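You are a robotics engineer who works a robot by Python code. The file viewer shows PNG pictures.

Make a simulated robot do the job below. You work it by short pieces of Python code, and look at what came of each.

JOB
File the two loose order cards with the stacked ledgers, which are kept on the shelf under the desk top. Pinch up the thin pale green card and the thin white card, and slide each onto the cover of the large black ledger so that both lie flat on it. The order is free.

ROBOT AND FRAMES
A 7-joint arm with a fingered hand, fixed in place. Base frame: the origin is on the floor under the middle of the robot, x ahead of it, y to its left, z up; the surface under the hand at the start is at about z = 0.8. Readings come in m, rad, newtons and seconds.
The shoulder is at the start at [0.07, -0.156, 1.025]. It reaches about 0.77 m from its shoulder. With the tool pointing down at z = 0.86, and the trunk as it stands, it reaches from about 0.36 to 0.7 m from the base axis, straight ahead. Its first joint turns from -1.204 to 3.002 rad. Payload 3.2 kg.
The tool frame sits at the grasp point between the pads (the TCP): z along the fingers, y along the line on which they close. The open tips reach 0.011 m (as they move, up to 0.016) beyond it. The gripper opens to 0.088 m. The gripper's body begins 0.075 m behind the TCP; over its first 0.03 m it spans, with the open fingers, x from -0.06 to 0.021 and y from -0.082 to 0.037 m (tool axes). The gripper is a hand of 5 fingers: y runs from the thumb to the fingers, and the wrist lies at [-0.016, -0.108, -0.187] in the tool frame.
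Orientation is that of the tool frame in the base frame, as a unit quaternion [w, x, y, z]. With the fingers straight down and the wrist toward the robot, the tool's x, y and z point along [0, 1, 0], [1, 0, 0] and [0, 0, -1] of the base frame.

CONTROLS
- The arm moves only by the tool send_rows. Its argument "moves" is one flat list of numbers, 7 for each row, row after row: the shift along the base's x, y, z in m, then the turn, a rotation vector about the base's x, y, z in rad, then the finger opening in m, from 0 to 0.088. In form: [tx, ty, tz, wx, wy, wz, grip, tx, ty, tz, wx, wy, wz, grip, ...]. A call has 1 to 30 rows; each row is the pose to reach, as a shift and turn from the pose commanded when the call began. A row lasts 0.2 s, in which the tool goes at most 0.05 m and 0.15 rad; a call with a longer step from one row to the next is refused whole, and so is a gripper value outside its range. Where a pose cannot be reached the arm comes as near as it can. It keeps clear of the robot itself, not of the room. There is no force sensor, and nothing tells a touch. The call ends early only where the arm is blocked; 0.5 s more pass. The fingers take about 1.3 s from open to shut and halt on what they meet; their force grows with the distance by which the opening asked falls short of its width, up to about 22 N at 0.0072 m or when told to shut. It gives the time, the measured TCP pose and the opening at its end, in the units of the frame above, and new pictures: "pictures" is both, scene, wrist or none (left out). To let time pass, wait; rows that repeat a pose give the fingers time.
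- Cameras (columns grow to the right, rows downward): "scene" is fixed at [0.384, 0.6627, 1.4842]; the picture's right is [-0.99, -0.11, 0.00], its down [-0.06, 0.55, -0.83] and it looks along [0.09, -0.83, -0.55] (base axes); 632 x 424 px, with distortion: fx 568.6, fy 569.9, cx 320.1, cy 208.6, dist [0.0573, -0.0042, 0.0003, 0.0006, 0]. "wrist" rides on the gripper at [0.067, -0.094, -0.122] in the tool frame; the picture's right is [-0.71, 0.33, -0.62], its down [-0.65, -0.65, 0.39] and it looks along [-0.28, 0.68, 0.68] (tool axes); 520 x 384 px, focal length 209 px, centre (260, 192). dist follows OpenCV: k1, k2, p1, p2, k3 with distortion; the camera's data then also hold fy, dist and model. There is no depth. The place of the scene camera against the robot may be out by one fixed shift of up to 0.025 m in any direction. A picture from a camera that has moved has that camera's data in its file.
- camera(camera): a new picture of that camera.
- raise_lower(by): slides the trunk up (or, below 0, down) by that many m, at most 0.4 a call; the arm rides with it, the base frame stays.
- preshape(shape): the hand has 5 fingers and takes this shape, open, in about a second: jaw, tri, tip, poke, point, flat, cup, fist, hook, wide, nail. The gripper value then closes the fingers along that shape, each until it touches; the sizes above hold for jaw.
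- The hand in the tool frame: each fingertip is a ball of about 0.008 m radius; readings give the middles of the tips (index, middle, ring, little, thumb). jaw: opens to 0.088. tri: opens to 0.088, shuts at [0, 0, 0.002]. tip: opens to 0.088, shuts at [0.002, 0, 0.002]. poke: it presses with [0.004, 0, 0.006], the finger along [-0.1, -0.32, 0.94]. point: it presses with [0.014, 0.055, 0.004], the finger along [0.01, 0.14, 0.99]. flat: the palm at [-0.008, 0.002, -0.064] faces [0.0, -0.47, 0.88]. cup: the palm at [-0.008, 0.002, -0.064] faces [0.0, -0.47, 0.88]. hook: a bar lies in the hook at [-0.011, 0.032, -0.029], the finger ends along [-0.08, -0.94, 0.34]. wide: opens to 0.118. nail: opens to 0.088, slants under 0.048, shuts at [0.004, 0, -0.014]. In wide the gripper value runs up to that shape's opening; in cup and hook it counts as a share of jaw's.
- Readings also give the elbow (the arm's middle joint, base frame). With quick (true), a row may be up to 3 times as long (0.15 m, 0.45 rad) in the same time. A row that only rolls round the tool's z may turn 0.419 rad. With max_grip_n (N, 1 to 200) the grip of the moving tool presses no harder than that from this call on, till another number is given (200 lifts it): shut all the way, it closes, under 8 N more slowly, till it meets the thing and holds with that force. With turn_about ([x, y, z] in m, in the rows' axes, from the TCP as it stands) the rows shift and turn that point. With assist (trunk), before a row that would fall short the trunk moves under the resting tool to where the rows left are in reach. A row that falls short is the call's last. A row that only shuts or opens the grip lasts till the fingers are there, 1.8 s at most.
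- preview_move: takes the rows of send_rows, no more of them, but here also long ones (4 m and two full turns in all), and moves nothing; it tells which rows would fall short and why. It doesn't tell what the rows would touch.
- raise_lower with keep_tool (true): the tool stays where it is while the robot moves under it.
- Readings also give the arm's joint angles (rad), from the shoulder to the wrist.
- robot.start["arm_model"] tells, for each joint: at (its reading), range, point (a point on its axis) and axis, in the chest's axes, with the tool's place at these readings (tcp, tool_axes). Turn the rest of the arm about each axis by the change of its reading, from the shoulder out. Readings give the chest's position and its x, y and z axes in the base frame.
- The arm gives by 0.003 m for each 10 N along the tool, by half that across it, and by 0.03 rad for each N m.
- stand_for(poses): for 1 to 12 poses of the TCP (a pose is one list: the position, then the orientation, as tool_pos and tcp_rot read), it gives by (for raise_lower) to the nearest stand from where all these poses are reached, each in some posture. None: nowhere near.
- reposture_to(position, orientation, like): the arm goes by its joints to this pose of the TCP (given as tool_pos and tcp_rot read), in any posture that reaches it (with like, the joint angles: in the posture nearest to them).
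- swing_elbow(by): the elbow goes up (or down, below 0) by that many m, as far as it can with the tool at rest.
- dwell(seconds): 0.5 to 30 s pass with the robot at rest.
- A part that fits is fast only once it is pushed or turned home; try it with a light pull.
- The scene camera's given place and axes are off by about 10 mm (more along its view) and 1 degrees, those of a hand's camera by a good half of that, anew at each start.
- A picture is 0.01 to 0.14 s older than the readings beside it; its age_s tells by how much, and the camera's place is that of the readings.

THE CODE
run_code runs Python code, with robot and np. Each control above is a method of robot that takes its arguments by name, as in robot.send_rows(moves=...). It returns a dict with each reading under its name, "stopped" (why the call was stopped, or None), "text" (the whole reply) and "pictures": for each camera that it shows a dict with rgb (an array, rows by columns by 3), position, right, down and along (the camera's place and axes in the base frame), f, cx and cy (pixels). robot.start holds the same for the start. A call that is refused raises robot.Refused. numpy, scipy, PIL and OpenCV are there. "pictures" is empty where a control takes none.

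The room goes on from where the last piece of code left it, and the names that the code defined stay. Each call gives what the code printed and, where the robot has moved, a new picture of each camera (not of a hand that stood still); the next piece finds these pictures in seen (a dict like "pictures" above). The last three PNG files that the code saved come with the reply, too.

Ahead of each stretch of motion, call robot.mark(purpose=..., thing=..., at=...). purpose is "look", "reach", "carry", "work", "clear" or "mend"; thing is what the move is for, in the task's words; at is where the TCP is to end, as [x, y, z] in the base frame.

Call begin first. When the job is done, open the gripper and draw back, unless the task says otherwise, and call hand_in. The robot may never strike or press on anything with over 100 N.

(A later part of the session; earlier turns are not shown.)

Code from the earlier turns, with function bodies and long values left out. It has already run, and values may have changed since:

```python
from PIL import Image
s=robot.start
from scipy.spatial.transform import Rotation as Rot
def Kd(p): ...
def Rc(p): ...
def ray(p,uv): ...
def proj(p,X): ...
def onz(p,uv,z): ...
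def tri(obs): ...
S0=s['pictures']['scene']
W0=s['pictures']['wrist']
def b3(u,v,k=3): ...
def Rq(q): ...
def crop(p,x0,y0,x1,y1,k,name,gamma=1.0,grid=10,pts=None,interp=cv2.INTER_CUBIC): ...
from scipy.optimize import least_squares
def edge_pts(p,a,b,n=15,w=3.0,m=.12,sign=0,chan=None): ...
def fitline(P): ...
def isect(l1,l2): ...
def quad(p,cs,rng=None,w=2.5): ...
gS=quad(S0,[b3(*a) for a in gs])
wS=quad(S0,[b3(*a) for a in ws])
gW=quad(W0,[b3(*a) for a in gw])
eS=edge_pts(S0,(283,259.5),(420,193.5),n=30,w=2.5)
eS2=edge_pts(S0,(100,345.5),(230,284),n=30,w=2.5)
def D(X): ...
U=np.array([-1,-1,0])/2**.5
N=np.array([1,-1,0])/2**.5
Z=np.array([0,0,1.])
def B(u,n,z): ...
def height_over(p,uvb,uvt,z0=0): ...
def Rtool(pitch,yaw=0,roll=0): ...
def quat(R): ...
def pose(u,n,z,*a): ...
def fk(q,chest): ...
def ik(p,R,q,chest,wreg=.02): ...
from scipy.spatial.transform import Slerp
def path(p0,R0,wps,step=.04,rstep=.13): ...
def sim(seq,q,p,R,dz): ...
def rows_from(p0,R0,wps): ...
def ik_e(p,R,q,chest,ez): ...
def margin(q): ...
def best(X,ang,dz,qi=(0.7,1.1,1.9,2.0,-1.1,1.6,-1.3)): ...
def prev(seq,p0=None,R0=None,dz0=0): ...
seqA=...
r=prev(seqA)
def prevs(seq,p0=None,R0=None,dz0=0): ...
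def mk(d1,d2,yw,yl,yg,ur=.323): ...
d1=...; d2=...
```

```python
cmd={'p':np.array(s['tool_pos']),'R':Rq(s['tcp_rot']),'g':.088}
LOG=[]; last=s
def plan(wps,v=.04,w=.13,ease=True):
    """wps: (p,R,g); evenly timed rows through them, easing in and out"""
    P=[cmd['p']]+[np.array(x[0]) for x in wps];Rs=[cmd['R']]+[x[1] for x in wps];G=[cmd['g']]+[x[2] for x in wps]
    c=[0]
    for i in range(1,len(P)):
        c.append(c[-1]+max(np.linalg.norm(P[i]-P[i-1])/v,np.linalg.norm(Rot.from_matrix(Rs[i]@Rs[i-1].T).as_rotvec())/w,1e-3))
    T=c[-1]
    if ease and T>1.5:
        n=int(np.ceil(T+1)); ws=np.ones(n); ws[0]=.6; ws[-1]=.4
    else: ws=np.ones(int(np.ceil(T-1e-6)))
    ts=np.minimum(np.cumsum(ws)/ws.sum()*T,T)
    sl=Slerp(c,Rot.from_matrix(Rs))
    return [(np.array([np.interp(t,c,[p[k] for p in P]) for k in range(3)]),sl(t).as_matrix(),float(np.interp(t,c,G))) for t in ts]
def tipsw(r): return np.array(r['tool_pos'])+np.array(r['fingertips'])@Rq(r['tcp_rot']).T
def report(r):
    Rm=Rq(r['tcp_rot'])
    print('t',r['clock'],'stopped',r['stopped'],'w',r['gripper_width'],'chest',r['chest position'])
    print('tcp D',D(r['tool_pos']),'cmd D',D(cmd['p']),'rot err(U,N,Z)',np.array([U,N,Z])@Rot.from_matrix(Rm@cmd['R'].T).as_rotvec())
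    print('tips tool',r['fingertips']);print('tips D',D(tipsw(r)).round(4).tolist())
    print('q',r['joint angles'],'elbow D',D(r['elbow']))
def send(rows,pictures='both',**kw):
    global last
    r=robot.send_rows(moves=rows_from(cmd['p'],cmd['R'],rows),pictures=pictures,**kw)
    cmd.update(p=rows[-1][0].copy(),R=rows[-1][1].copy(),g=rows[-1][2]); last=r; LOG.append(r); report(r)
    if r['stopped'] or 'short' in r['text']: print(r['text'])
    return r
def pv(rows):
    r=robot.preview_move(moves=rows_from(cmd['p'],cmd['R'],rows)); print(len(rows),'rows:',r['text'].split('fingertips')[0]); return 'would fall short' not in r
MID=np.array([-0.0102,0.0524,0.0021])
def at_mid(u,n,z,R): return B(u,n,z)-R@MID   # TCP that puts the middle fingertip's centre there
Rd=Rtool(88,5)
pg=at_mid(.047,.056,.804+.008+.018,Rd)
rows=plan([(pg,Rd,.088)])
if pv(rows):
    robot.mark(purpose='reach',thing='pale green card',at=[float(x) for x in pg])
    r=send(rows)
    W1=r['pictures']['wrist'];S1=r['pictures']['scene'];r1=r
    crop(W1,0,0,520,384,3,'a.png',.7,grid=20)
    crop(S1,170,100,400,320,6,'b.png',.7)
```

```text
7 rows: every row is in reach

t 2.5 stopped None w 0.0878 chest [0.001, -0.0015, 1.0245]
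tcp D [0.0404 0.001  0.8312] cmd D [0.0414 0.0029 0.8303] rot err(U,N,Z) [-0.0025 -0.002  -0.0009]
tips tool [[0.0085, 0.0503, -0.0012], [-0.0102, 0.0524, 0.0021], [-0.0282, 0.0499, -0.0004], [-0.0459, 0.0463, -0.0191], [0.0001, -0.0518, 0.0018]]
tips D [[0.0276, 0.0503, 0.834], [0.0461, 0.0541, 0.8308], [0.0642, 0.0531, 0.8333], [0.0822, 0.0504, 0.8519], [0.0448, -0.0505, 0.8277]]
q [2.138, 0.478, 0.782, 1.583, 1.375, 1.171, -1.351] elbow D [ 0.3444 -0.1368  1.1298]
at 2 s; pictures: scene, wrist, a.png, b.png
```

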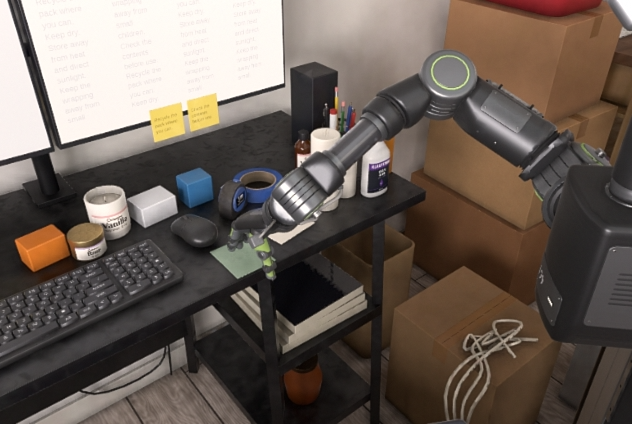

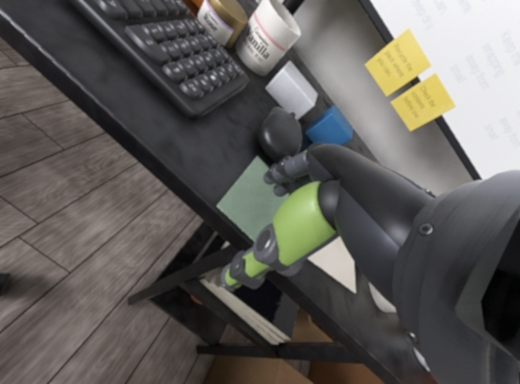

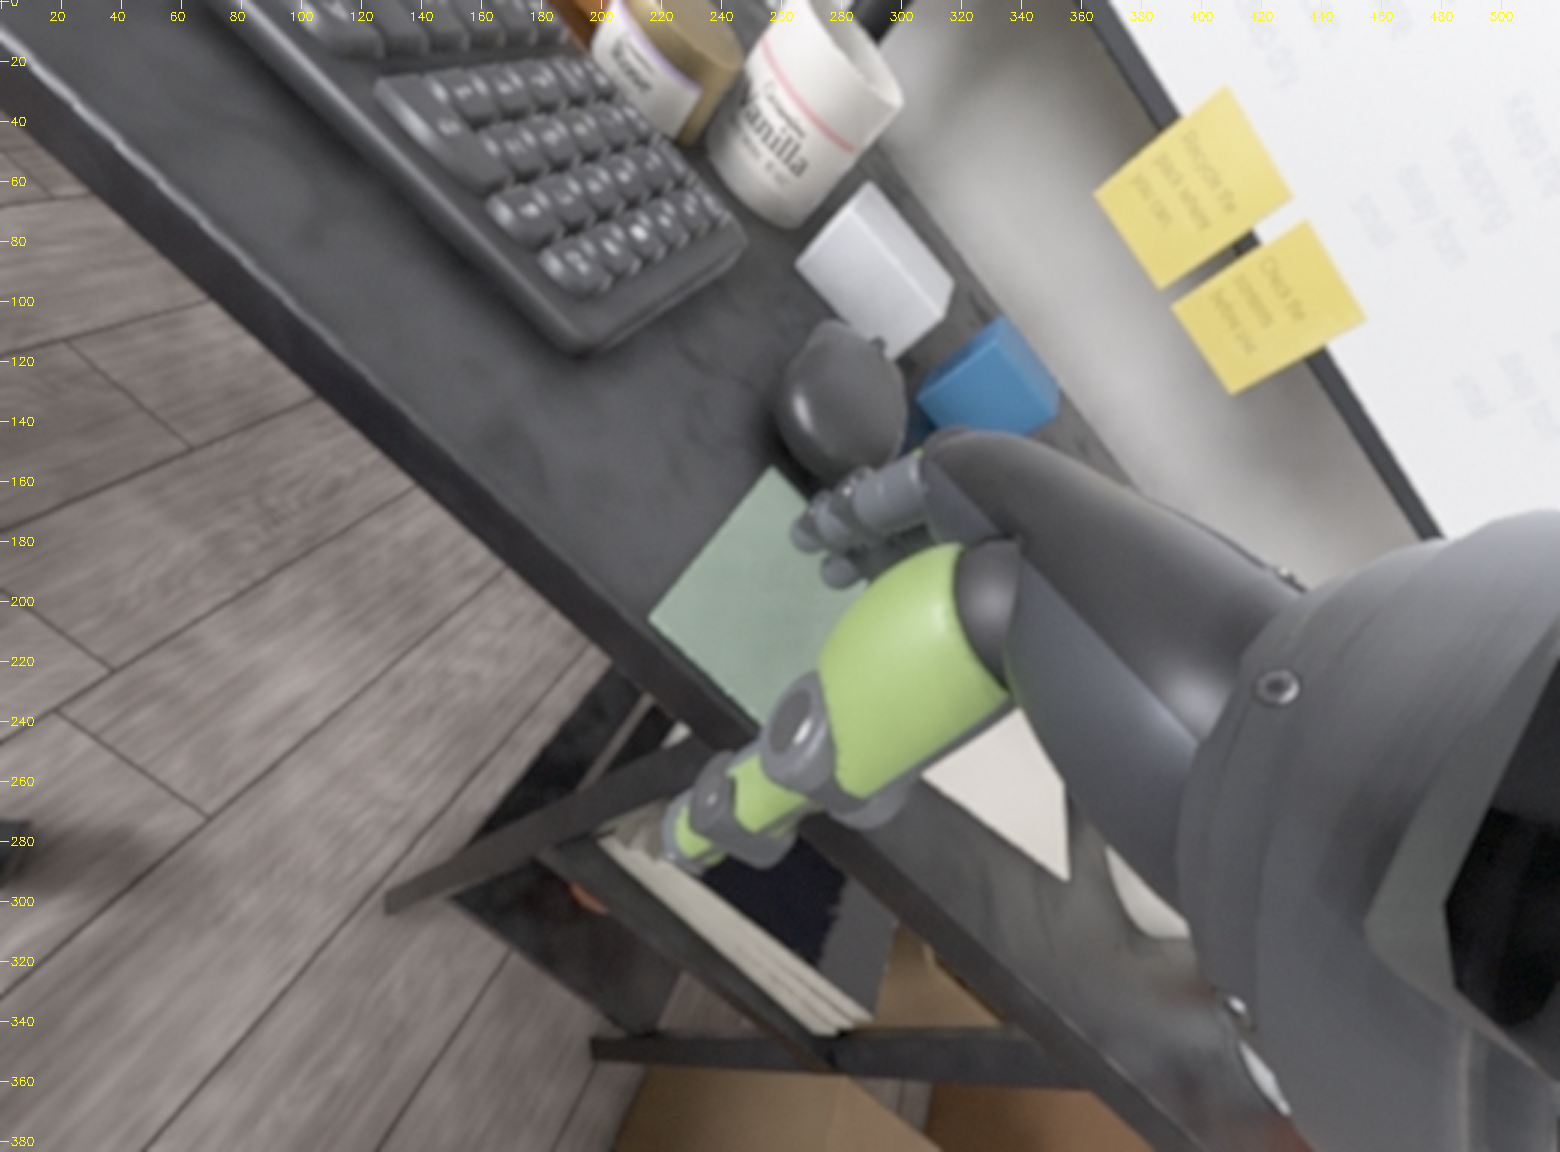

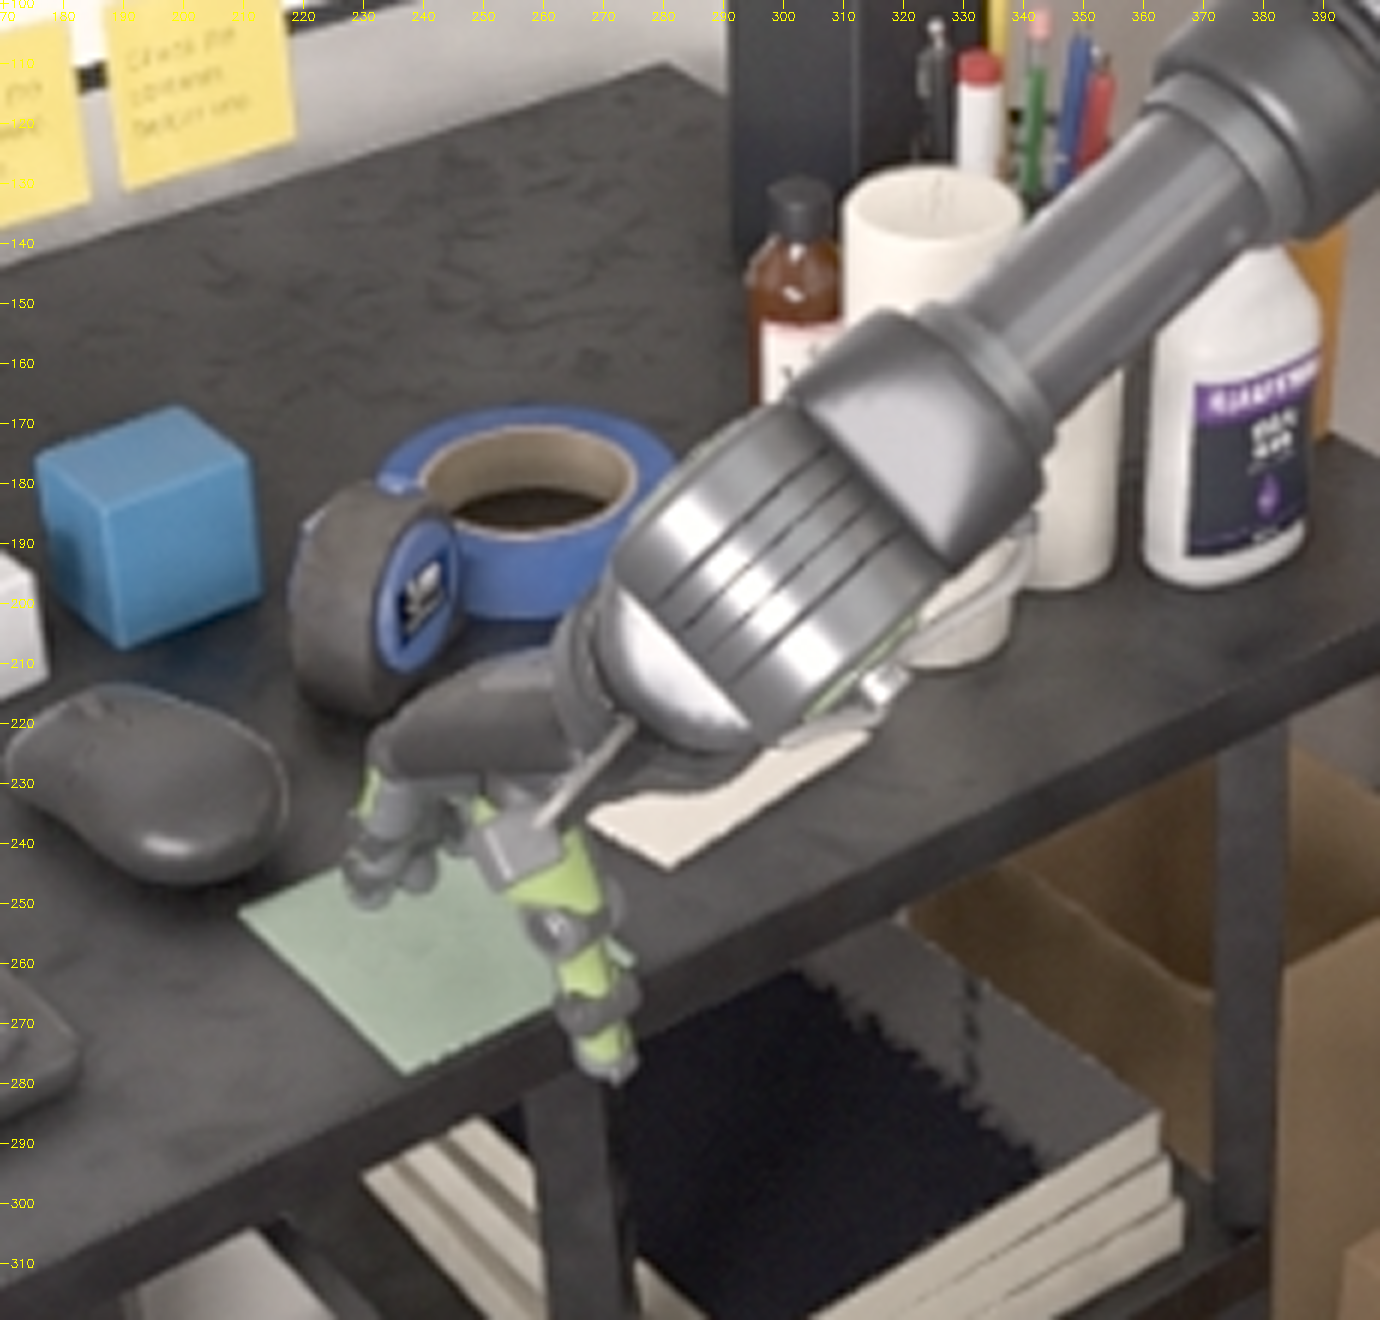

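```python
t1=tipsw(r1);t0=tipsw(s)
a=crop(W1,250,150,300,205,12,None,.7,grid=5,pts=proj(W1,t1)); b=crop(W1,210,250,265,305,12,None,.7,grid=5,pts=proj(W1,t1))
Image.fromarray(np.hstack([a,b])).save('a.png')
a=crop(S1,220,230,285,285,12,None,.7,grid=5,pts=proj(S1,t1)); b=crop(S0,260,160,340,215,12,None,.7,grid=5,pts=proj(S0,t0))
Image.fromarray(np.hstack([a,b])).save('b.png')
crop(W1,170,250,330,370,9,'c.png',.5)
```

```text
at 2 s; pictures: a.png, b.png, c.png
```

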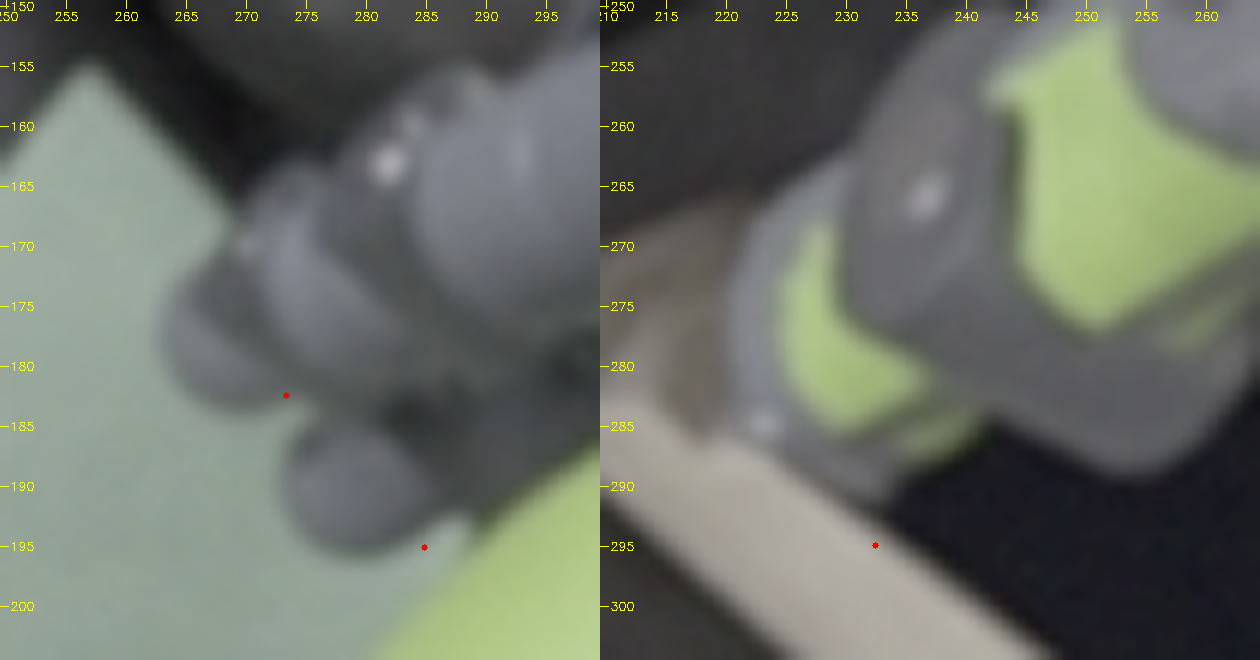

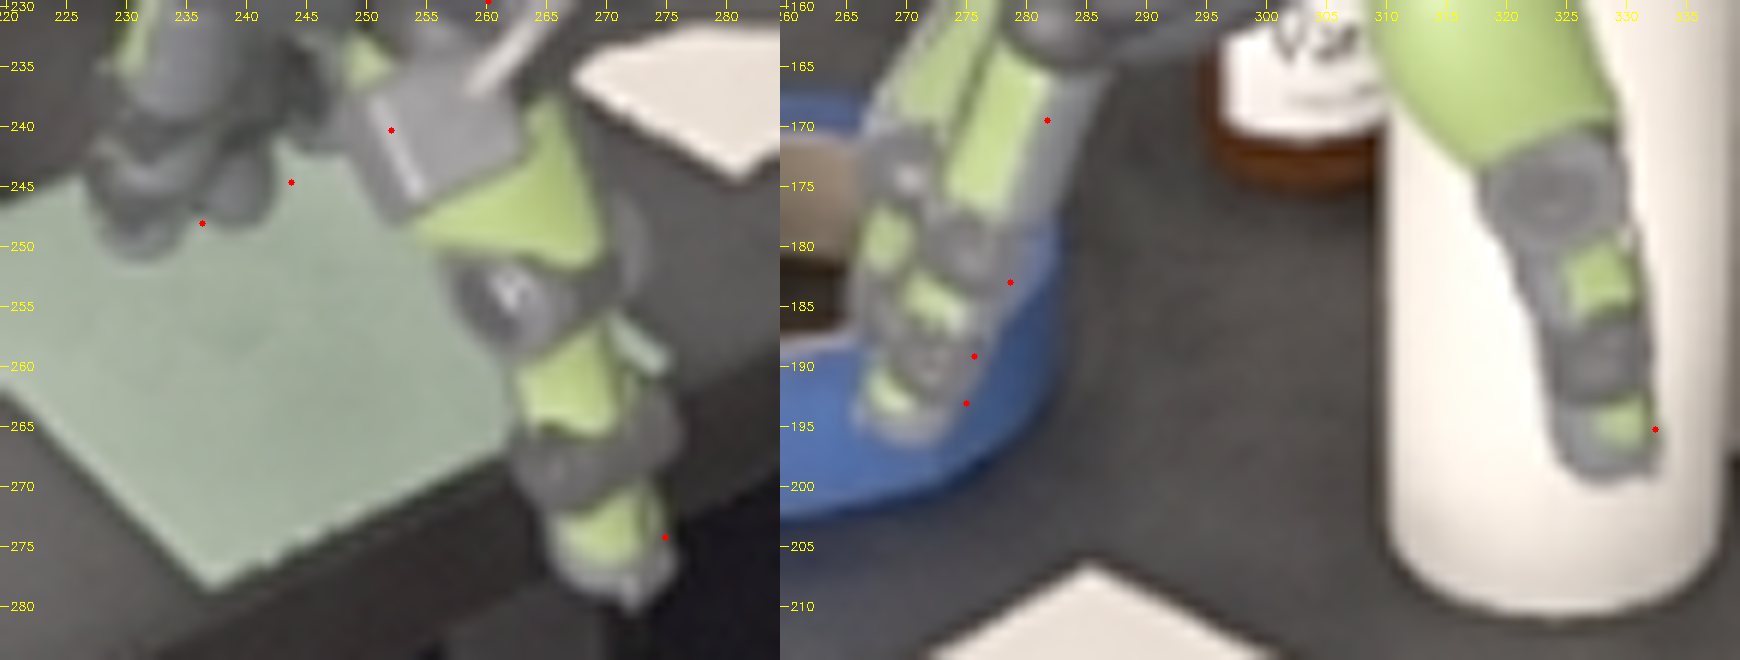

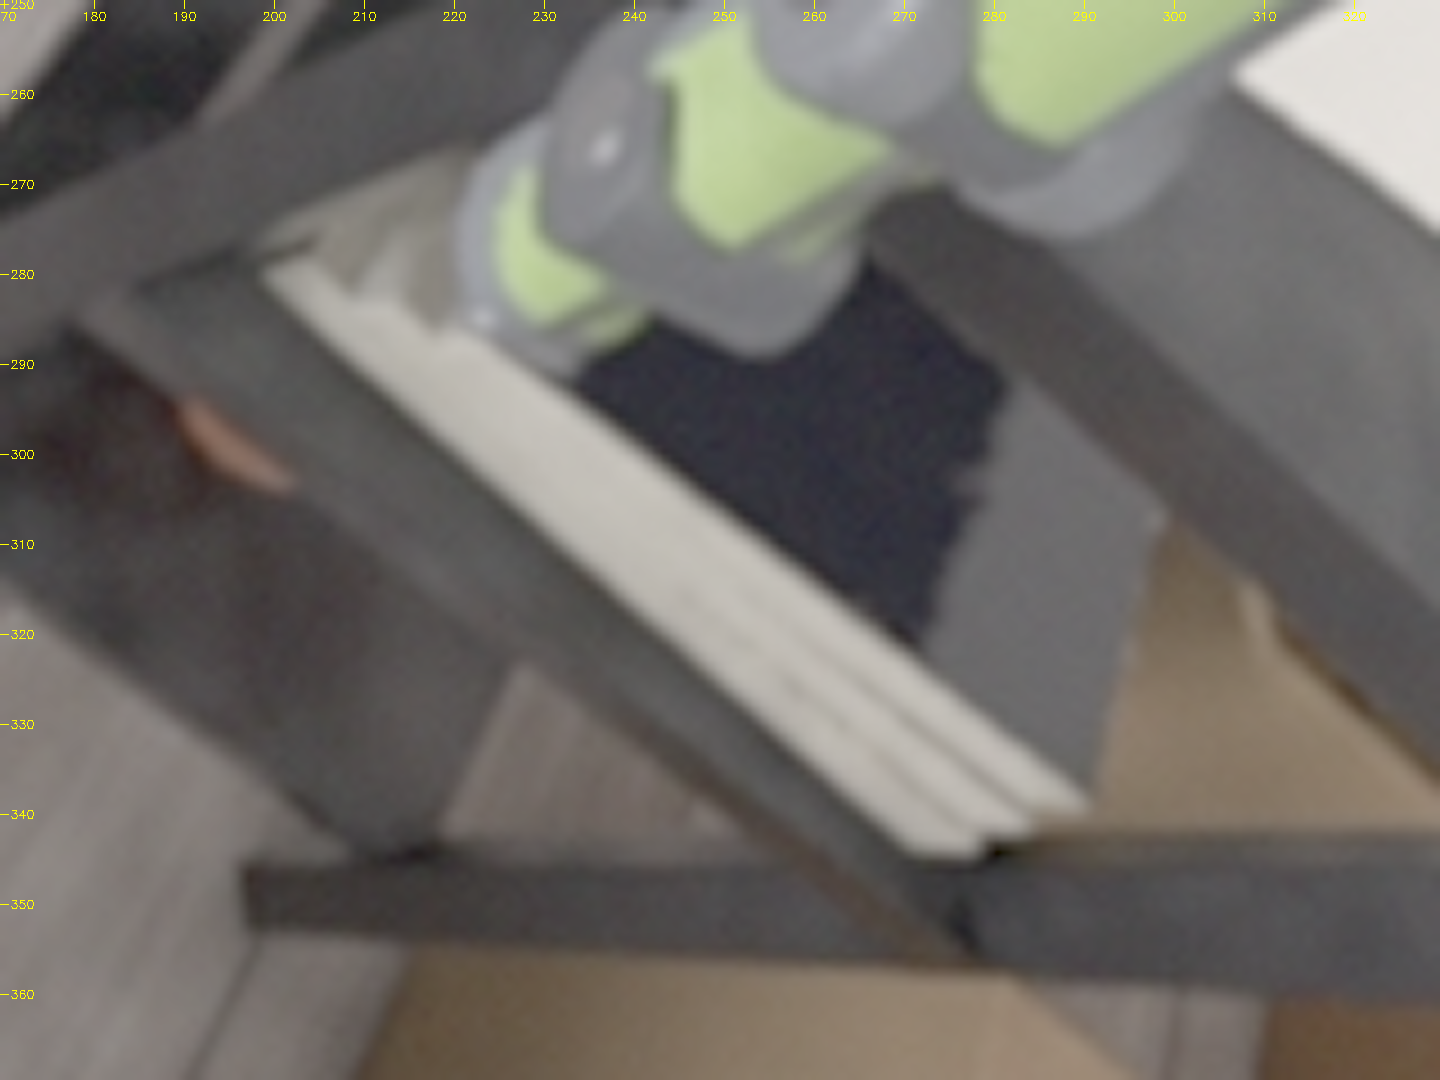

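```python
def corner(p,c,a,b,t0=.15,t1=.9,w=2.5):
    c=np.array(c,float);a=np.array(a,float);b=np.array(b,float)
    return isect(fitline(edge_pts(p,c+(a-c)*t0,c+(a-c)*t1,w=w,m=0,n=10)),fitline(edge_pts(p,c+(b-c)*t0,c+(b-c)*t1,w=w,m=0,n=10)))
def quadc(p,cs,chan=None,w=2.5):
    cs=np.array(cs,float)
    L=[fitline(edge_pts(p,cs[i],cs[(i+1)%4],w=w,chan=chan)) for i in range(4)]
    return np.array([isect(L[i-1],L[i]) for i in range(4)])
yel=lambda p:p['rgb'][...,0].astype(float)-p['rgb'][...,2]
n1S=quadc(S0,[b3(*x) for x in[(448,332),(544,308),(555,401),(463,428)]],yel(S0)); n2S=quadc(S0,[b3(*x) for x in[(561,302),(649,279),(658,370),(572,395)]],yel(S0))
n1W=quadc(W1,[b3(*x) for x in[(1226,85),(1293,198),(1160,291),(1093,193)]],yel(W1)); n2W=quadc(W1,[b3(*x) for x in[(1306,218),(1368,318),(1233,396),(1170,307)]],yel(W1))
OBS=[]  # (point name, picture, kind, uv, sigma)
def ob(nm,p,uv,sg=.4): OBS.append((nm,p,np.array(uv,float),sg))
for i in range(4):
    ob(f'g{i}',S0,gS[i]);ob(f'g{i}',W0,gW[i]);ob(f'w{i}',S0,wS[i])
    ob(f'n1{i}',S0,n1S[i]);ob(f'n1{i}',W1,n1W[i]);ob(f'n2{i}',S0,n2S[i]);ob(f'n2{i}',W1,n2W[i])
ob('g0',W1,corner(W1,(257,154.5),(216,206),(268,167),.2,.9));ob('g3',W1,corner(W1,(216,206),(257,154.5),(253,241)))
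ob('w3',W0,corner(W0,(225,239),(262,224.5),(232,257)));ob('w2',W0,corner(W0,(251,306),(242,284),(285,278)))
ob('w3',W1,corner(W1,(306,258),(335,238),(356,293.5)));ob('w2',W1,corner(W1,(356,293.5),(306,258),(354.5,262)))
ob('lFL',S0,(294.6,325.2),.6);ob('lFL',W0,(181,281.3),1);ob('lFR',S0,(362.6,284.5),.6);ob('lFR',W1,(291,338.8),.7)
ob('bFL',S0,(281.8,353.8),.6);ob('bFL',W0,(169.7,269.8),1);ob('bFL',W1,(198.3,279.8),1)
ob('bFR',S0,(366.6,306.8),.6);ob('bFR',W1,(270,344),1)
ob('foot',W0,(119,281),1);ob('foot',W1,(128,303.5),1)
TIP=[(S0,t0[0],(270.3,193),.8),(S0,t0[4],(328,196),.8),(S1,t1[0],(231.3,247.8),.7),(S1,t1[1],(239,245),.7),(S1,t1[4],(270.3,275.5),.8),(W1,t1[0],(269.3,177.5),1.),(W1,t1[1],(279.2,190),1.),(W1,t1[4],(233,279),3)]
def fix(p,x):
    q=dict(p);c=x[:6] if 'dist' in p else x[6:12]
    R=Rc(p); q['position']=np.array(p['position'])+R@c[:3]; R2=R@Rot.from_rotvec(c[3:]).as_matrix()
    q['right'],q['down'],q['along']=R2.T; return q
def BA(extra=lambda P,x:[],verbose=True):
    names=sorted({o[0] for o in OBS}); X0=[]
    for nm in names:
        oo=[(o[1],o[2]) for o in OBS if o[0]==nm]
        X0.append(tri(oo)[0] if len(oo)>1 else onz(*oo[0],.804))
    def f(x):
        P=dict(zip(names,x[13:].reshape(-1,3)));res=[];cache={}
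        def F(p):
            if id(p) not in cache: cache[id(p)]=fix(p,x)
            return cache[id(p)]
        for nm,p,uv,sg in OBS: res+=list((proj(F(p),P[nm])[0]-uv)/sg)
        for p,X,uv,sg in TIP: res+=list((proj(F(p),X)[0]-uv)/sg)
        res+=list(x[:12]/np.array([.015,.015,.02,.015,.015,.015,.005,.005,.008,.009,.009,.009]))
        for nm in names:
            if nm[0] in 'gw' and nm[1].isdigit(): res.append((P[nm][2]-x[12])/.0003)
        res+=[(P['lFL'][2]-P['lFR'][2])/.001,(P['bFL'][2]-P['bFR'][2])/.001,P['foot'][2]/.005]
        return np.array(res+list(extra(P,x)))
    so=least_squares(f,np.r_[np.zeros(12),.804,np.ravel(X0)],loss='soft_l1',x_scale=.01)
    x=so.x;P=dict(zip(names,x[13:].reshape(-1,3)));sd=np.sqrt(np.diag(np.linalg.inv(so.jac.T@so.jac)))
    if verbose:
        print('scene',x[:6],'wrist',x[6:12],'zdesk',x[12],'+-',sd[12])
        for i,nm in enumerate(names): print(nm,D(P[nm]),sd[13+3*i:16+3*i],[ (proj(fix(o[1],x),P[nm])[0]-o[2]).round(1).tolist() for o in OBS if o[0]==nm])
        for p,X,uv,sg in TIP: print((proj(fix(p,x),X)[0]-uv).round(1),end=' ')
    return x,P
XC,PP=BA()
```

```text
scene [ 0.001  -0.0041  0.0069 -0.0032  0.0065 -0.0047] wrist [ 0.0029  0.0036 -0.0164 -0.0079  0.0016  0.0039] zdesk 0.8041708989306067 +- 0.0010253396384089359
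bFL [0.1371 0.061  0.4677] [0.0019 0.003  0.0052] [[-0.0, -0.2], [0.0, 0.2], [-0.5, 0.1]]
bFR [0.3961 0.0516 0.4677] [0.0032 0.005  0.0053] [[-0.0, 0.3], [1.0, -0.2]]
foot [0.1095 0.0141 0.0002] [0.0038 0.0037 0.0049] [[0.3, 0.1], [-0.3, 0.1]]
g0 [0.0075 0.1031 0.8042] [0.0008 0.0011 0.0011] [[0.0, -0.2], [-0.2, 0.1], [-0.0, -0.1]]
g1 [0.0932 0.1029 0.8042] [0.0009 0.001  0.0011] [[0.1, -0.1], [-0.0, -0.1]]
g2 [0.0933 0.0018 0.8042] [0.0009 0.001  0.001 ] [[0.1, 0.0], [0.0, -0.0]]
g3 [0.0077 0.0019 0.8042] [0.0008 0.0011 0.001 ] [[-0.0, -0.1], [0.0, 0.1], [-0.1, 0.0]]
lFL [0.1729 0.0581 0.5391] [0.002  0.0034 0.0047] [[-0.2, -0.1], [-0.5, 0.4]]
lFR [0.3894 0.0639 0.5391] [0.003  0.0047 0.0047] [[0.1, -0.1], [-0.2, -0.1]]
n10 [0.0352 0.3576 0.9985] [0.0025 0.0039 0.0023] [[-0.0, 0.0], [0.0, 0.0]]
n11 [0.1067 0.3572 0.9985] [0.0024 0.0042 0.0023] [[-0.2, 0.1], [0.1, 0.1]]
n12 [0.1075 0.357  0.9268] [0.0028 0.0049 0.0024] [[0.4, -0.2], [-0.3, -0.2]]
n13 [0.0337 0.3555 0.9272] [0.0028 0.0043 0.0024] [[-0.2, 0.3], [0.3, 0.1]]
n20 [0.1201 0.3576 0.9985] [0.0024 0.0042 0.0023] [[-0.0, 0.0], [0.0, 0.0]]
n21 [0.191  0.3567 0.9986] [0.0024 0.0046 0.0023] [[-0.0, 0.0], [0.0, 0.0]]
n22 [0.1919 0.3558 0.9272] [0.0026 0.0053 0.0024] [[0.4, -0.1], [-0.2, -0.2]]
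n23 [0.1181 0.3556 0.9273] [0.0026 0.0047 0.0024] [[-0.2, 0.1], [0.1, 0.1]]
w0 [0.1141 0.1208 0.8042] [0.0012 0.0018 0.0011] [[0.0, 0.0]]
w1 [0.2138 0.138  0.8042] [0.0017 0.0022 0.0011] [[0.0, 0.0]]
w2 [0.2285 0.0528 0.8042] [0.0014 0.0012 0.001 ] [[0.1, 0.0], [0.1, -0.1], [-0.0, 0.1]]
w3 [0.1289 0.0358 0.8042] [0.0009 0.001  0.001 ] [[-0.0, 0.1], [0.1, 0.0], [-0.0, 0.0]]
[0.2 0.3] [ 0.3 -0.3] [-0.   0.5] [-0.2 -0.1] [-0.2 -0.5] [-0.3  0.4] [ 0.7 -0.3] [-1.6 -2.5]
at 2 s; pictures: none, as the robot has not moved
```

```python
Sf=fix(S0,XC)
E=D(np.array([onz(Sf,u,.8035) for u in np.vstack([eS2,eS])])); print('edge scene',np.polyfit(E[:,0],E[:,1],1))
ew=edge_pts(W1,(300,283),(385,356),n=10,w=3); print('edge wrist',D(np.array([onz(fix(W1,XC),u,.8035) for u in ew]))[::3])
p=at_mid(.051,.057,.8092,Rd)
robot.mark(purpose='reach',thing='pale green card',at=[float(x) for x in p])
r=send(plan([(p+Z*.006,Rd,.088)],v=.01,ease=False)+[(p+Z*.002,Rd,.088),(p,Rd,.088)])
crop(r['pictures']['wrist'],190,130,330,260,8,'a.png',.7)
```

```text
edge scene [ 0.0025 -0.0039]
edge wrist [[0.1481 0.0066 0.8035]
 [0.1879 0.0102 0.8035]
 [0.2264 0.0074 0.8035]
 [0.272  0.0094 0.8035]]
t 3.6 stopped None w 0.0878 chest [0.0009, -0.0012, 1.0241]
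tcp D [0.0429 0.0022 0.8113] cmd D [0.0454 0.0039 0.8095] rot err(U,N,Z) [-0.0006 -0.0027 -0.0009]
tips tool [[0.0085, 0.0503, -0.0012], [-0.0102, 0.0524, 0.0021], [-0.0282, 0.0499, -0.0004], [-0.0459, 0.0463, -0.0191], [0.0001, -0.0518, 0.0018]]
tips D [[0.0301, 0.0515, 0.8142], [0.0486, 0.0553, 0.811], [0.0667, 0.0543, 0.8135], [0.0847, 0.0516, 0.8321], [0.0473, -0.0493, 0.8077]]
q [2.105, 0.475, 0.759, 1.592, 1.339, 1.141, -1.307] elbow D [ 0.3413 -0.1372  1.121 ]
at 4 s; pictures: scene, wrist, a.png
```

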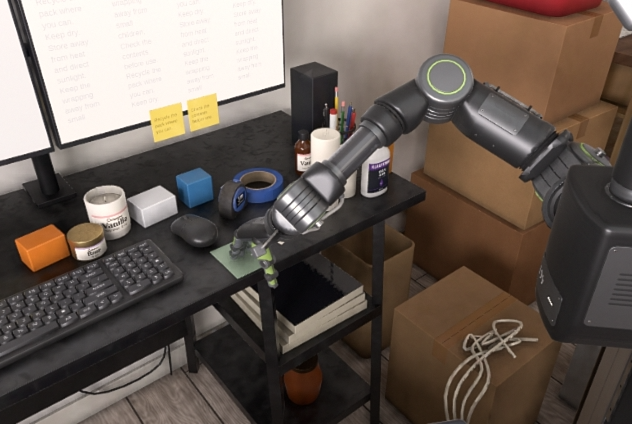

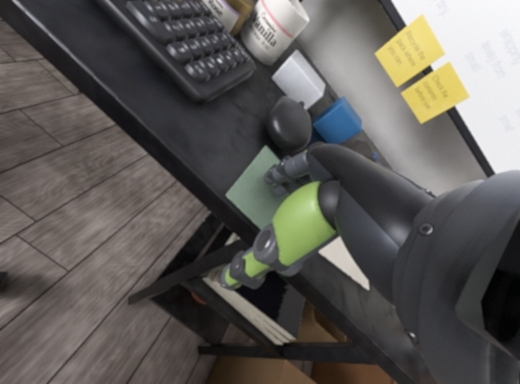

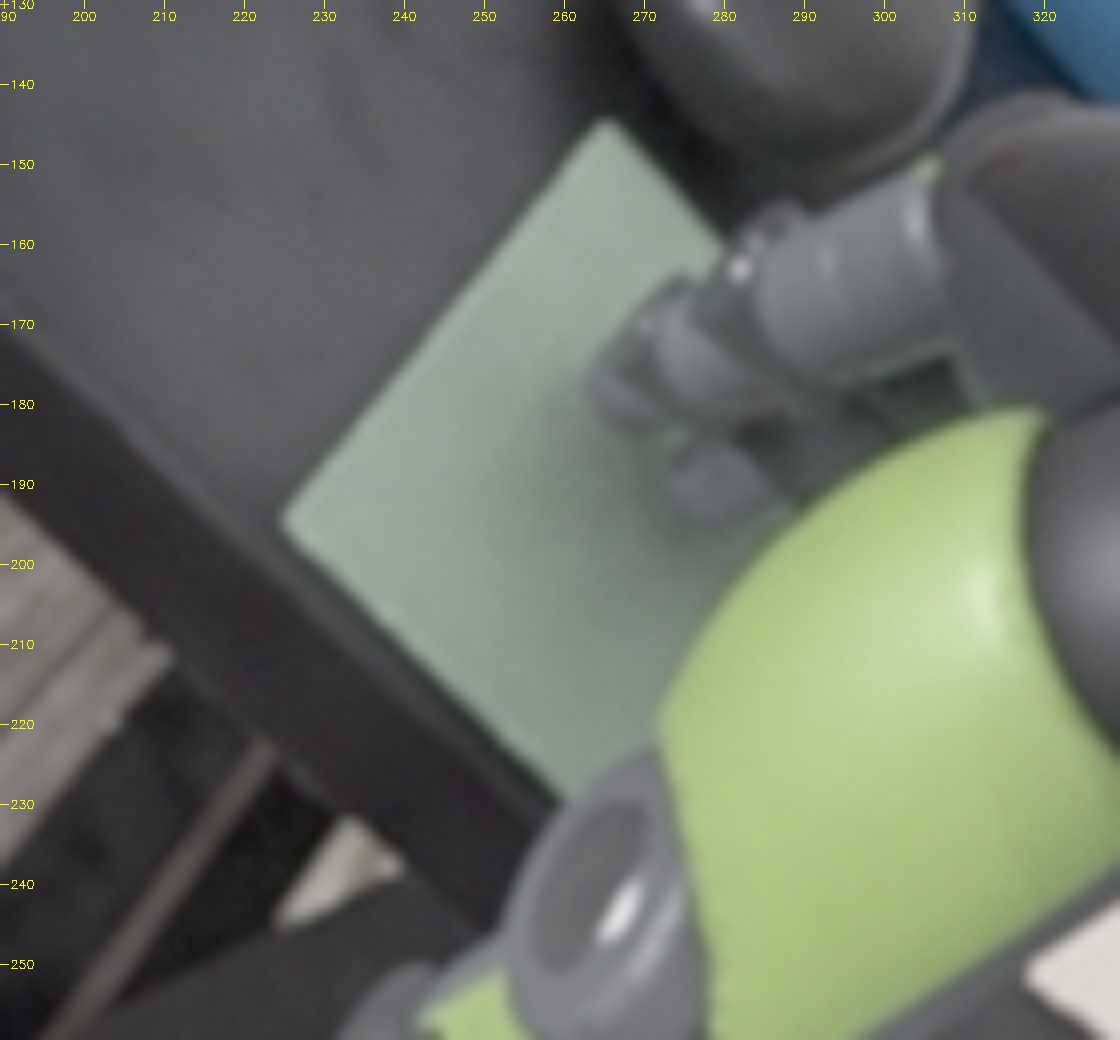

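```python
r2=robot.camera(camera='wrist'); print(r2['text']); W2=r2['pictures']['wrist']; print(W2['position'],r['pictures']['wrist']['position'])
ob('g0',W2,corner(W2,(265.2,143.5),(224,194.5),(279,159),.2,.9));ob('g3',W2,corner(W2,(224,194.5),(265.2,143.5),(259,229)))
XC,PP=BA(verbose=False); print(XC[:13],D(PP['g0']),D(PP['g3']))
Wf=fix(W2,XC)
for nn in (-.008,-.004,0): print(nn,proj(Wf,[B(u,nn,.8035) for u in(-.1,-.05,0,.2)]).round(1).tolist())
pts=np.vstack([proj(Wf,[B(u,-.004,z) for u in np.arange(-.2,.4,.02)]) for z in(.8035,.7785)])
crop(W2,100,80,420,384,4,'a.png',.5,grid=20,pts=pts)
```

```text
taken
[ 0.5562 -0.0249  0.9304] [ 0.5562 -0.0249  0.9304]
[ 0.0018 -0.004   0.0072 -0.0031  0.0057 -0.0042  0.003   0.0039 -0.0162 -0.0069  0.0014  0.0039  0.8042] [0.0073 0.1032 0.8042] [0.0077 0.002  0.8042]
-0.008 [[106.9, 97.6], [162.7, 150.4], [211.1, 196.1], [354.1, 331.4]]
-0.004 [[111.9, 96.1], [166.3, 148.1], [213.7, 193.2], [354.3, 327.3]]
0 [[116.7, 94.7], [169.8, 145.8], [216.2, 190.4], [354.4, 323.2]]
at 4 s; pictures: a.png
```

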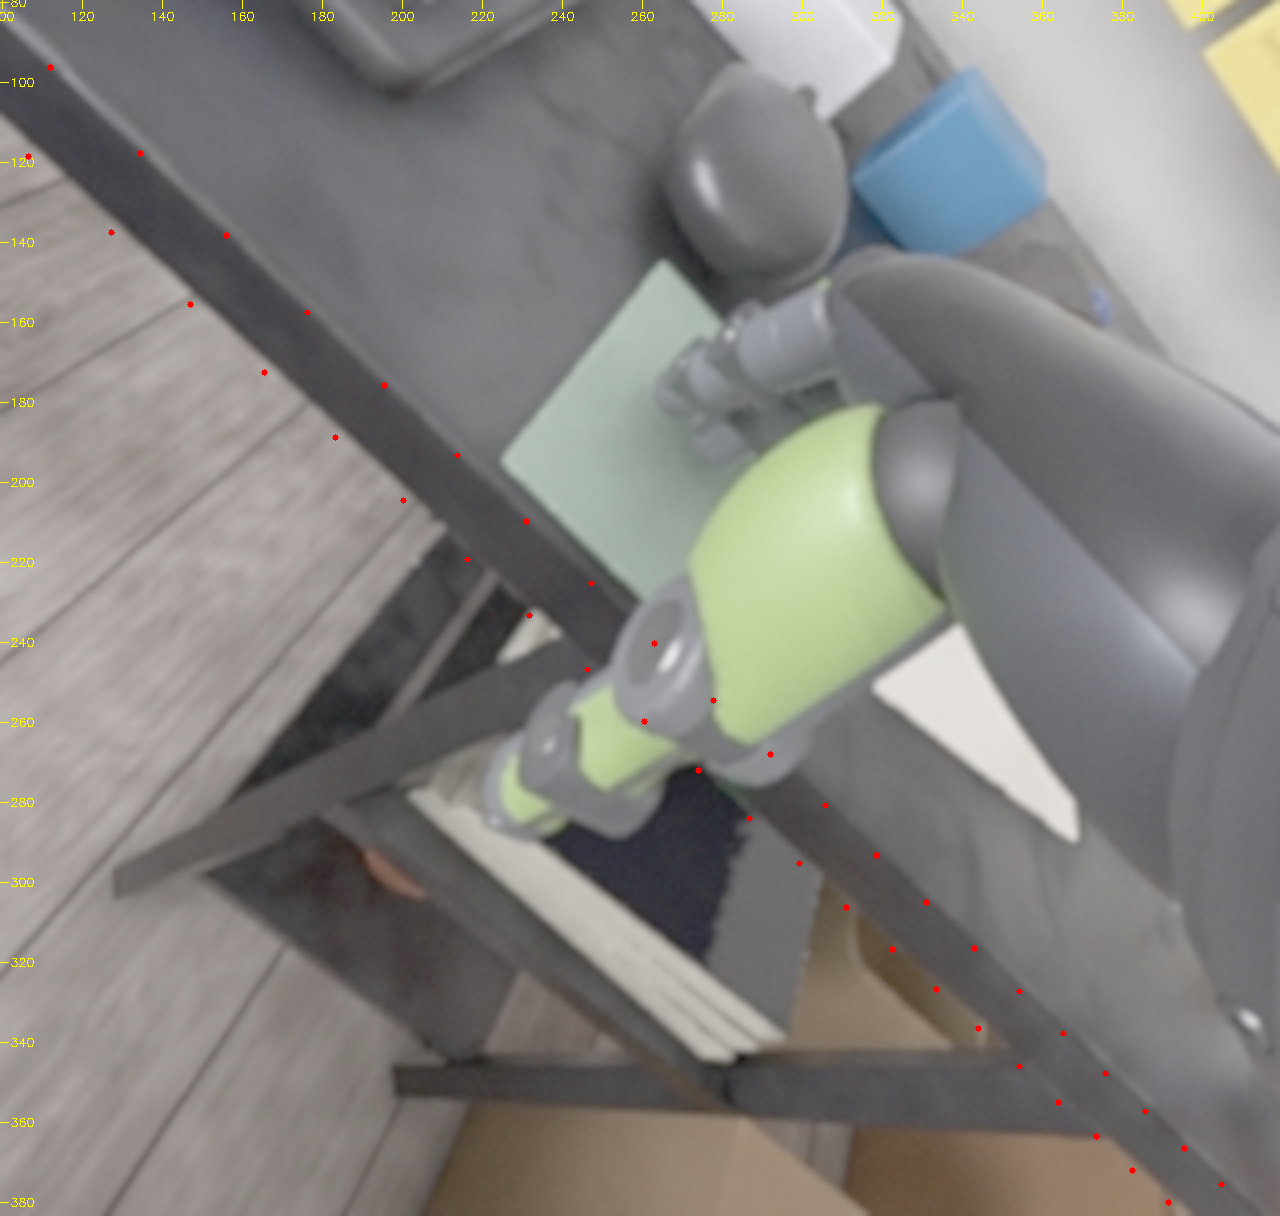

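```python
p1=cmd['p']-Z*.0015; p2=p1-N*.039
robot.mark(purpose='work',thing='pale green card',at=[float(x) for x in p2])
rows=[(p1,Rd,.088)]+[(p1-N*d,Rd,.088) for d in (.004,.012,.021,.030,.036,.039)]
r=send(rows)
a=crop(r['pictures']['wrist'],170,110,330,270,5,None,.7);b=crop(r['pictures']['scene'],195,215,295,315,8,None,.7)
Image.fromarray(np.hstack([a,b])).save('a.png')
```

```text
t 5.5 stopped None w 0.0873 chest [0.0008, -0.0013, 1.0241]
tcp D [ 0.0445 -0.0359  0.8087] cmd D [ 0.0454 -0.0351  0.808 ] rot err(U,N,Z) [ 0.0033  0.0023 -0.0008]
tips tool [[0.0085, 0.0503, -0.0012], [-0.0105, 0.0515, 0.0031], [-0.0282, 0.0499, -0.0004], [-0.0459, 0.0463, -0.0191], [0.0005, -0.0528, 0.0029]]
tips D [[0.0317, 0.0134, 0.8118], [0.0505, 0.0164, 0.8076], [0.0683, 0.0162, 0.811], [0.0863, 0.0135, 0.8295], [0.0485, -0.0883, 0.8038]]
q [2.14, 0.45, 0.773, 1.707, 1.332, 1.194, -1.196] elbow D [ 0.3414 -0.1417  1.1321]
at 6 s; pictures: scene, wrist, a.png
```

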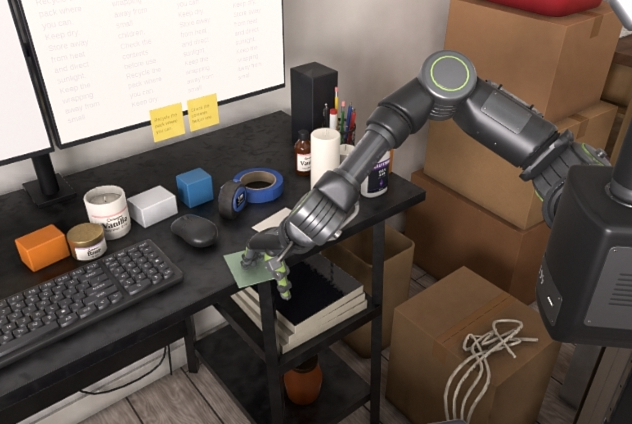

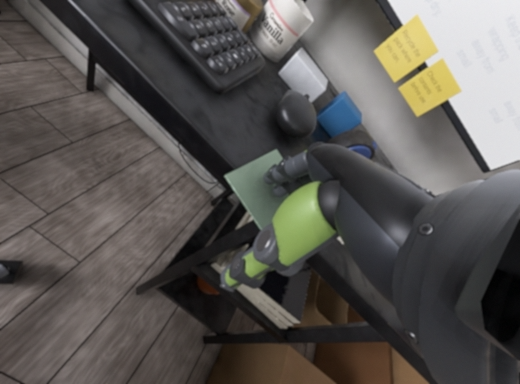

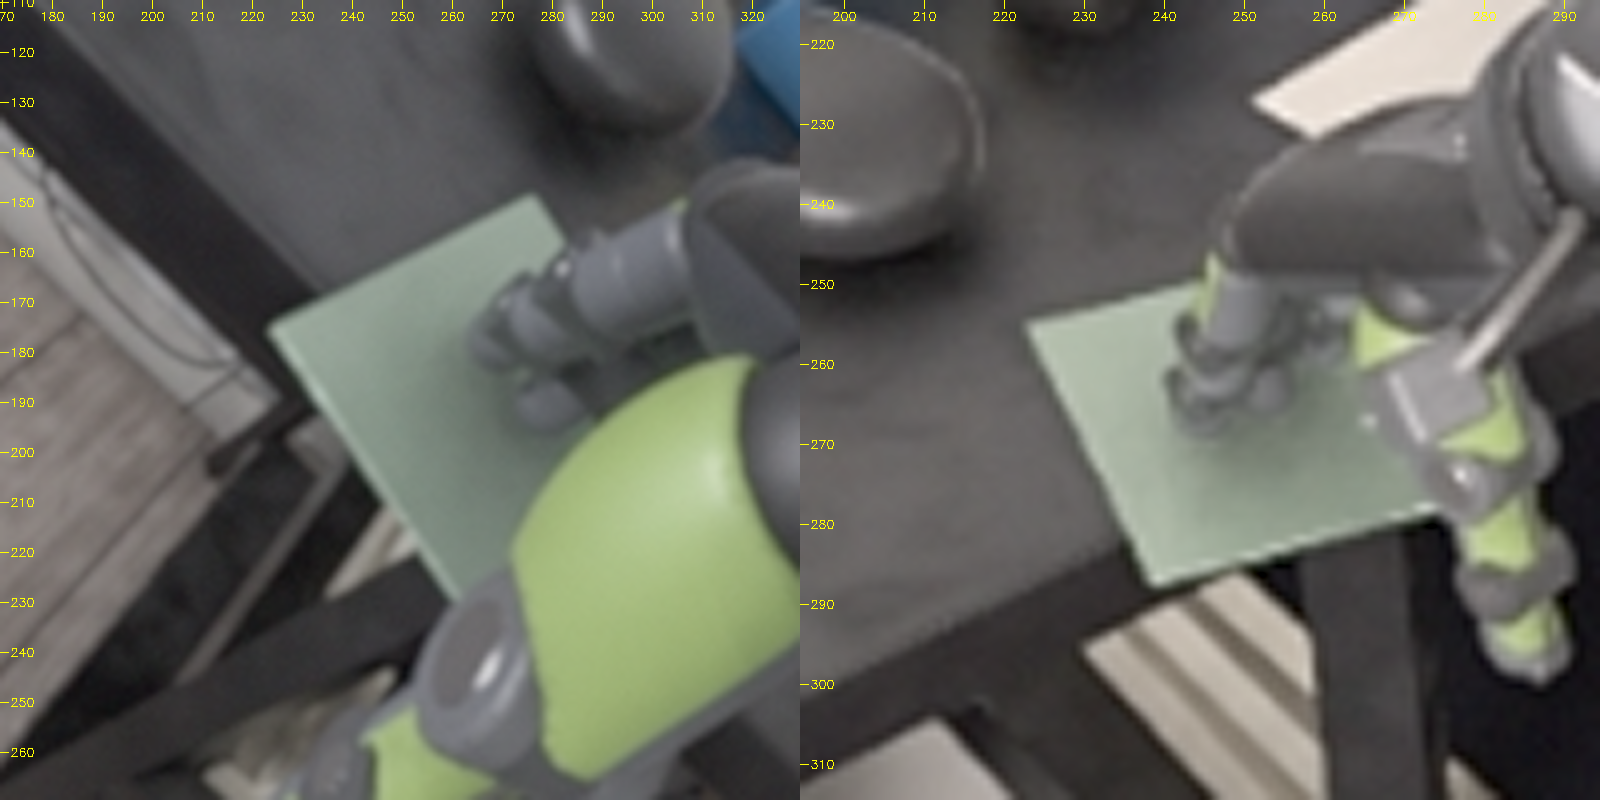

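```python
W3=r['pictures']['wrist'];S3=r['pictures']['scene'];r3=r
cS=[corner(S3,(222.8,254.8),(238.5,288),(242,250)),corner(S3,(238.5,288),(222.8,254.8),(273,279))]
cW=[corner(W3,(276.5,148.3),(222.8,175.5),(282,158)),corner(W3,(222.8,175.5),(276.5,148.3),(261,230))]
for a,b in zip(cS,cW):
    print(a,b,D(tri([(fix(S3,XC),a),(fix(W3,XC),b)])[0]),D(onz(fix(S3,XC),a,.8042)),D(onz(fix(W3,XC),b,.8042)))
c0,c3=[D(onz(fix(S3,XC),a,.8042))[:2] for a in cS]
e=(c0-c3)/np.linalg.norm(c0-c3);f=np.array([e[1],-e[0]]);print(np.linalg.norm(c0-c3),np.degrees(np.arctan2(-e[0],e[1])),'centre',(c0+c3)/2+f*.043,'near right',c3+f*.086,'far right',c0+f*.086)
```

```text
[222.7356 255.2442] [276.3021 148.2827] [0.0232 0.0794 0.8013] [0.022  0.0766 0.8042] [0.0221 0.0738 0.8042]
[239.0026 288.2852] [223.0521 175.2448] [-0.0033 -0.0222  0.8032] [-0.0037 -0.0225  0.8042] [-0.0034 -0.0239  0.8042]
0.1023992783440165 -14.518864864910164 centre [0.0508 0.0163] near right [ 0.0796 -0.044 ] far right [0.1053 0.0551]
at 6 s; pictures: none, as the robot has not moved
```

```python
GREEN=dict(c=np.array([.051,.016]),yaw=-14.5)
IM=np.array([-0.0007,0.0513,0.0008])
Rw=Rtool(90,8)@Rot.from_rotvec([0,np.radians(-11.5),0]).as_matrix()
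pw=B(.1725,.092,.8078)-Rw@IM
print(D(pw+np.array(s['fingertips'])@Rw.T))
p0=cmd['p']
rows=[(p0+Z*.006,Rd,.088)]
sv=dict(cmd);cmd.update(p=rows[0][0])
Rm=Slerp([0,1],Rot.from_matrix([Rd,Rw]))
rows+=plan([(p0+Z*.022+U*.015+N*.008,Rm(.15).as_matrix(),.088),(pw+Z*.022-U*.012-N*.006,Rm(.9).as_matrix(),.088),(pw+Z*.010,Rw,.088)],v=.035)
cmd.update(sv)
rows+=[(pw+Z*.004,Rw,.088),(pw,Rw,.088)]
if pv(rows):
    robot.mark(purpose='reach',thing='white card',at=[float(x) for x in pw])
    r=send(rows)
    a=crop(r['pictures']['wrist'],170,110,330,270,5,None,.7);b=crop(r['pictures']['scene'],220,190,320,290,8,None,.7)
    Image.fromarray(np.hstack([a,b])).save('a.png')
```

```text
[[ 0.1633  0.0897  0.8079]
 [ 0.1818  0.0944  0.8084]
 [ 0.1991  0.0943  0.8145]
 [ 0.2131  0.0927  0.8363]
 [ 0.1863 -0.0102  0.8067]]
9 rows: every row is in reach

t 7.6 stopped None w 0.0881 chest [-0.0, -0.0015, 1.0252]
tcp D [0.1791 0.0402 0.812 ] cmd D [0.1788 0.0411 0.8084] rot err(U,N,Z) [ 0.0077 -0.0053 -0.0033]
tips tool [[0.0085, 0.0503, -0.0012], [-0.01, 0.0515, 0.0043], [-0.0282, 0.0499, -0.0004], [-0.0459, 0.0463, -0.0191], [0.0005, -0.0528, 0.0029]]
tips D [[0.1638, 0.0889, 0.8118], [0.1827, 0.0927, 0.8102], [0.1996, 0.0934, 0.8185], [0.2135, 0.0915, 0.8404], [0.1864, -0.012, 0.8087]]
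q [2.323, 0.819, 0.555, 1.861, 1.237, 1.206, -1.559] elbow D [ 0.4406 -0.1276  1.1304]
at 8 s; pictures: scene, wrist, a.png
```

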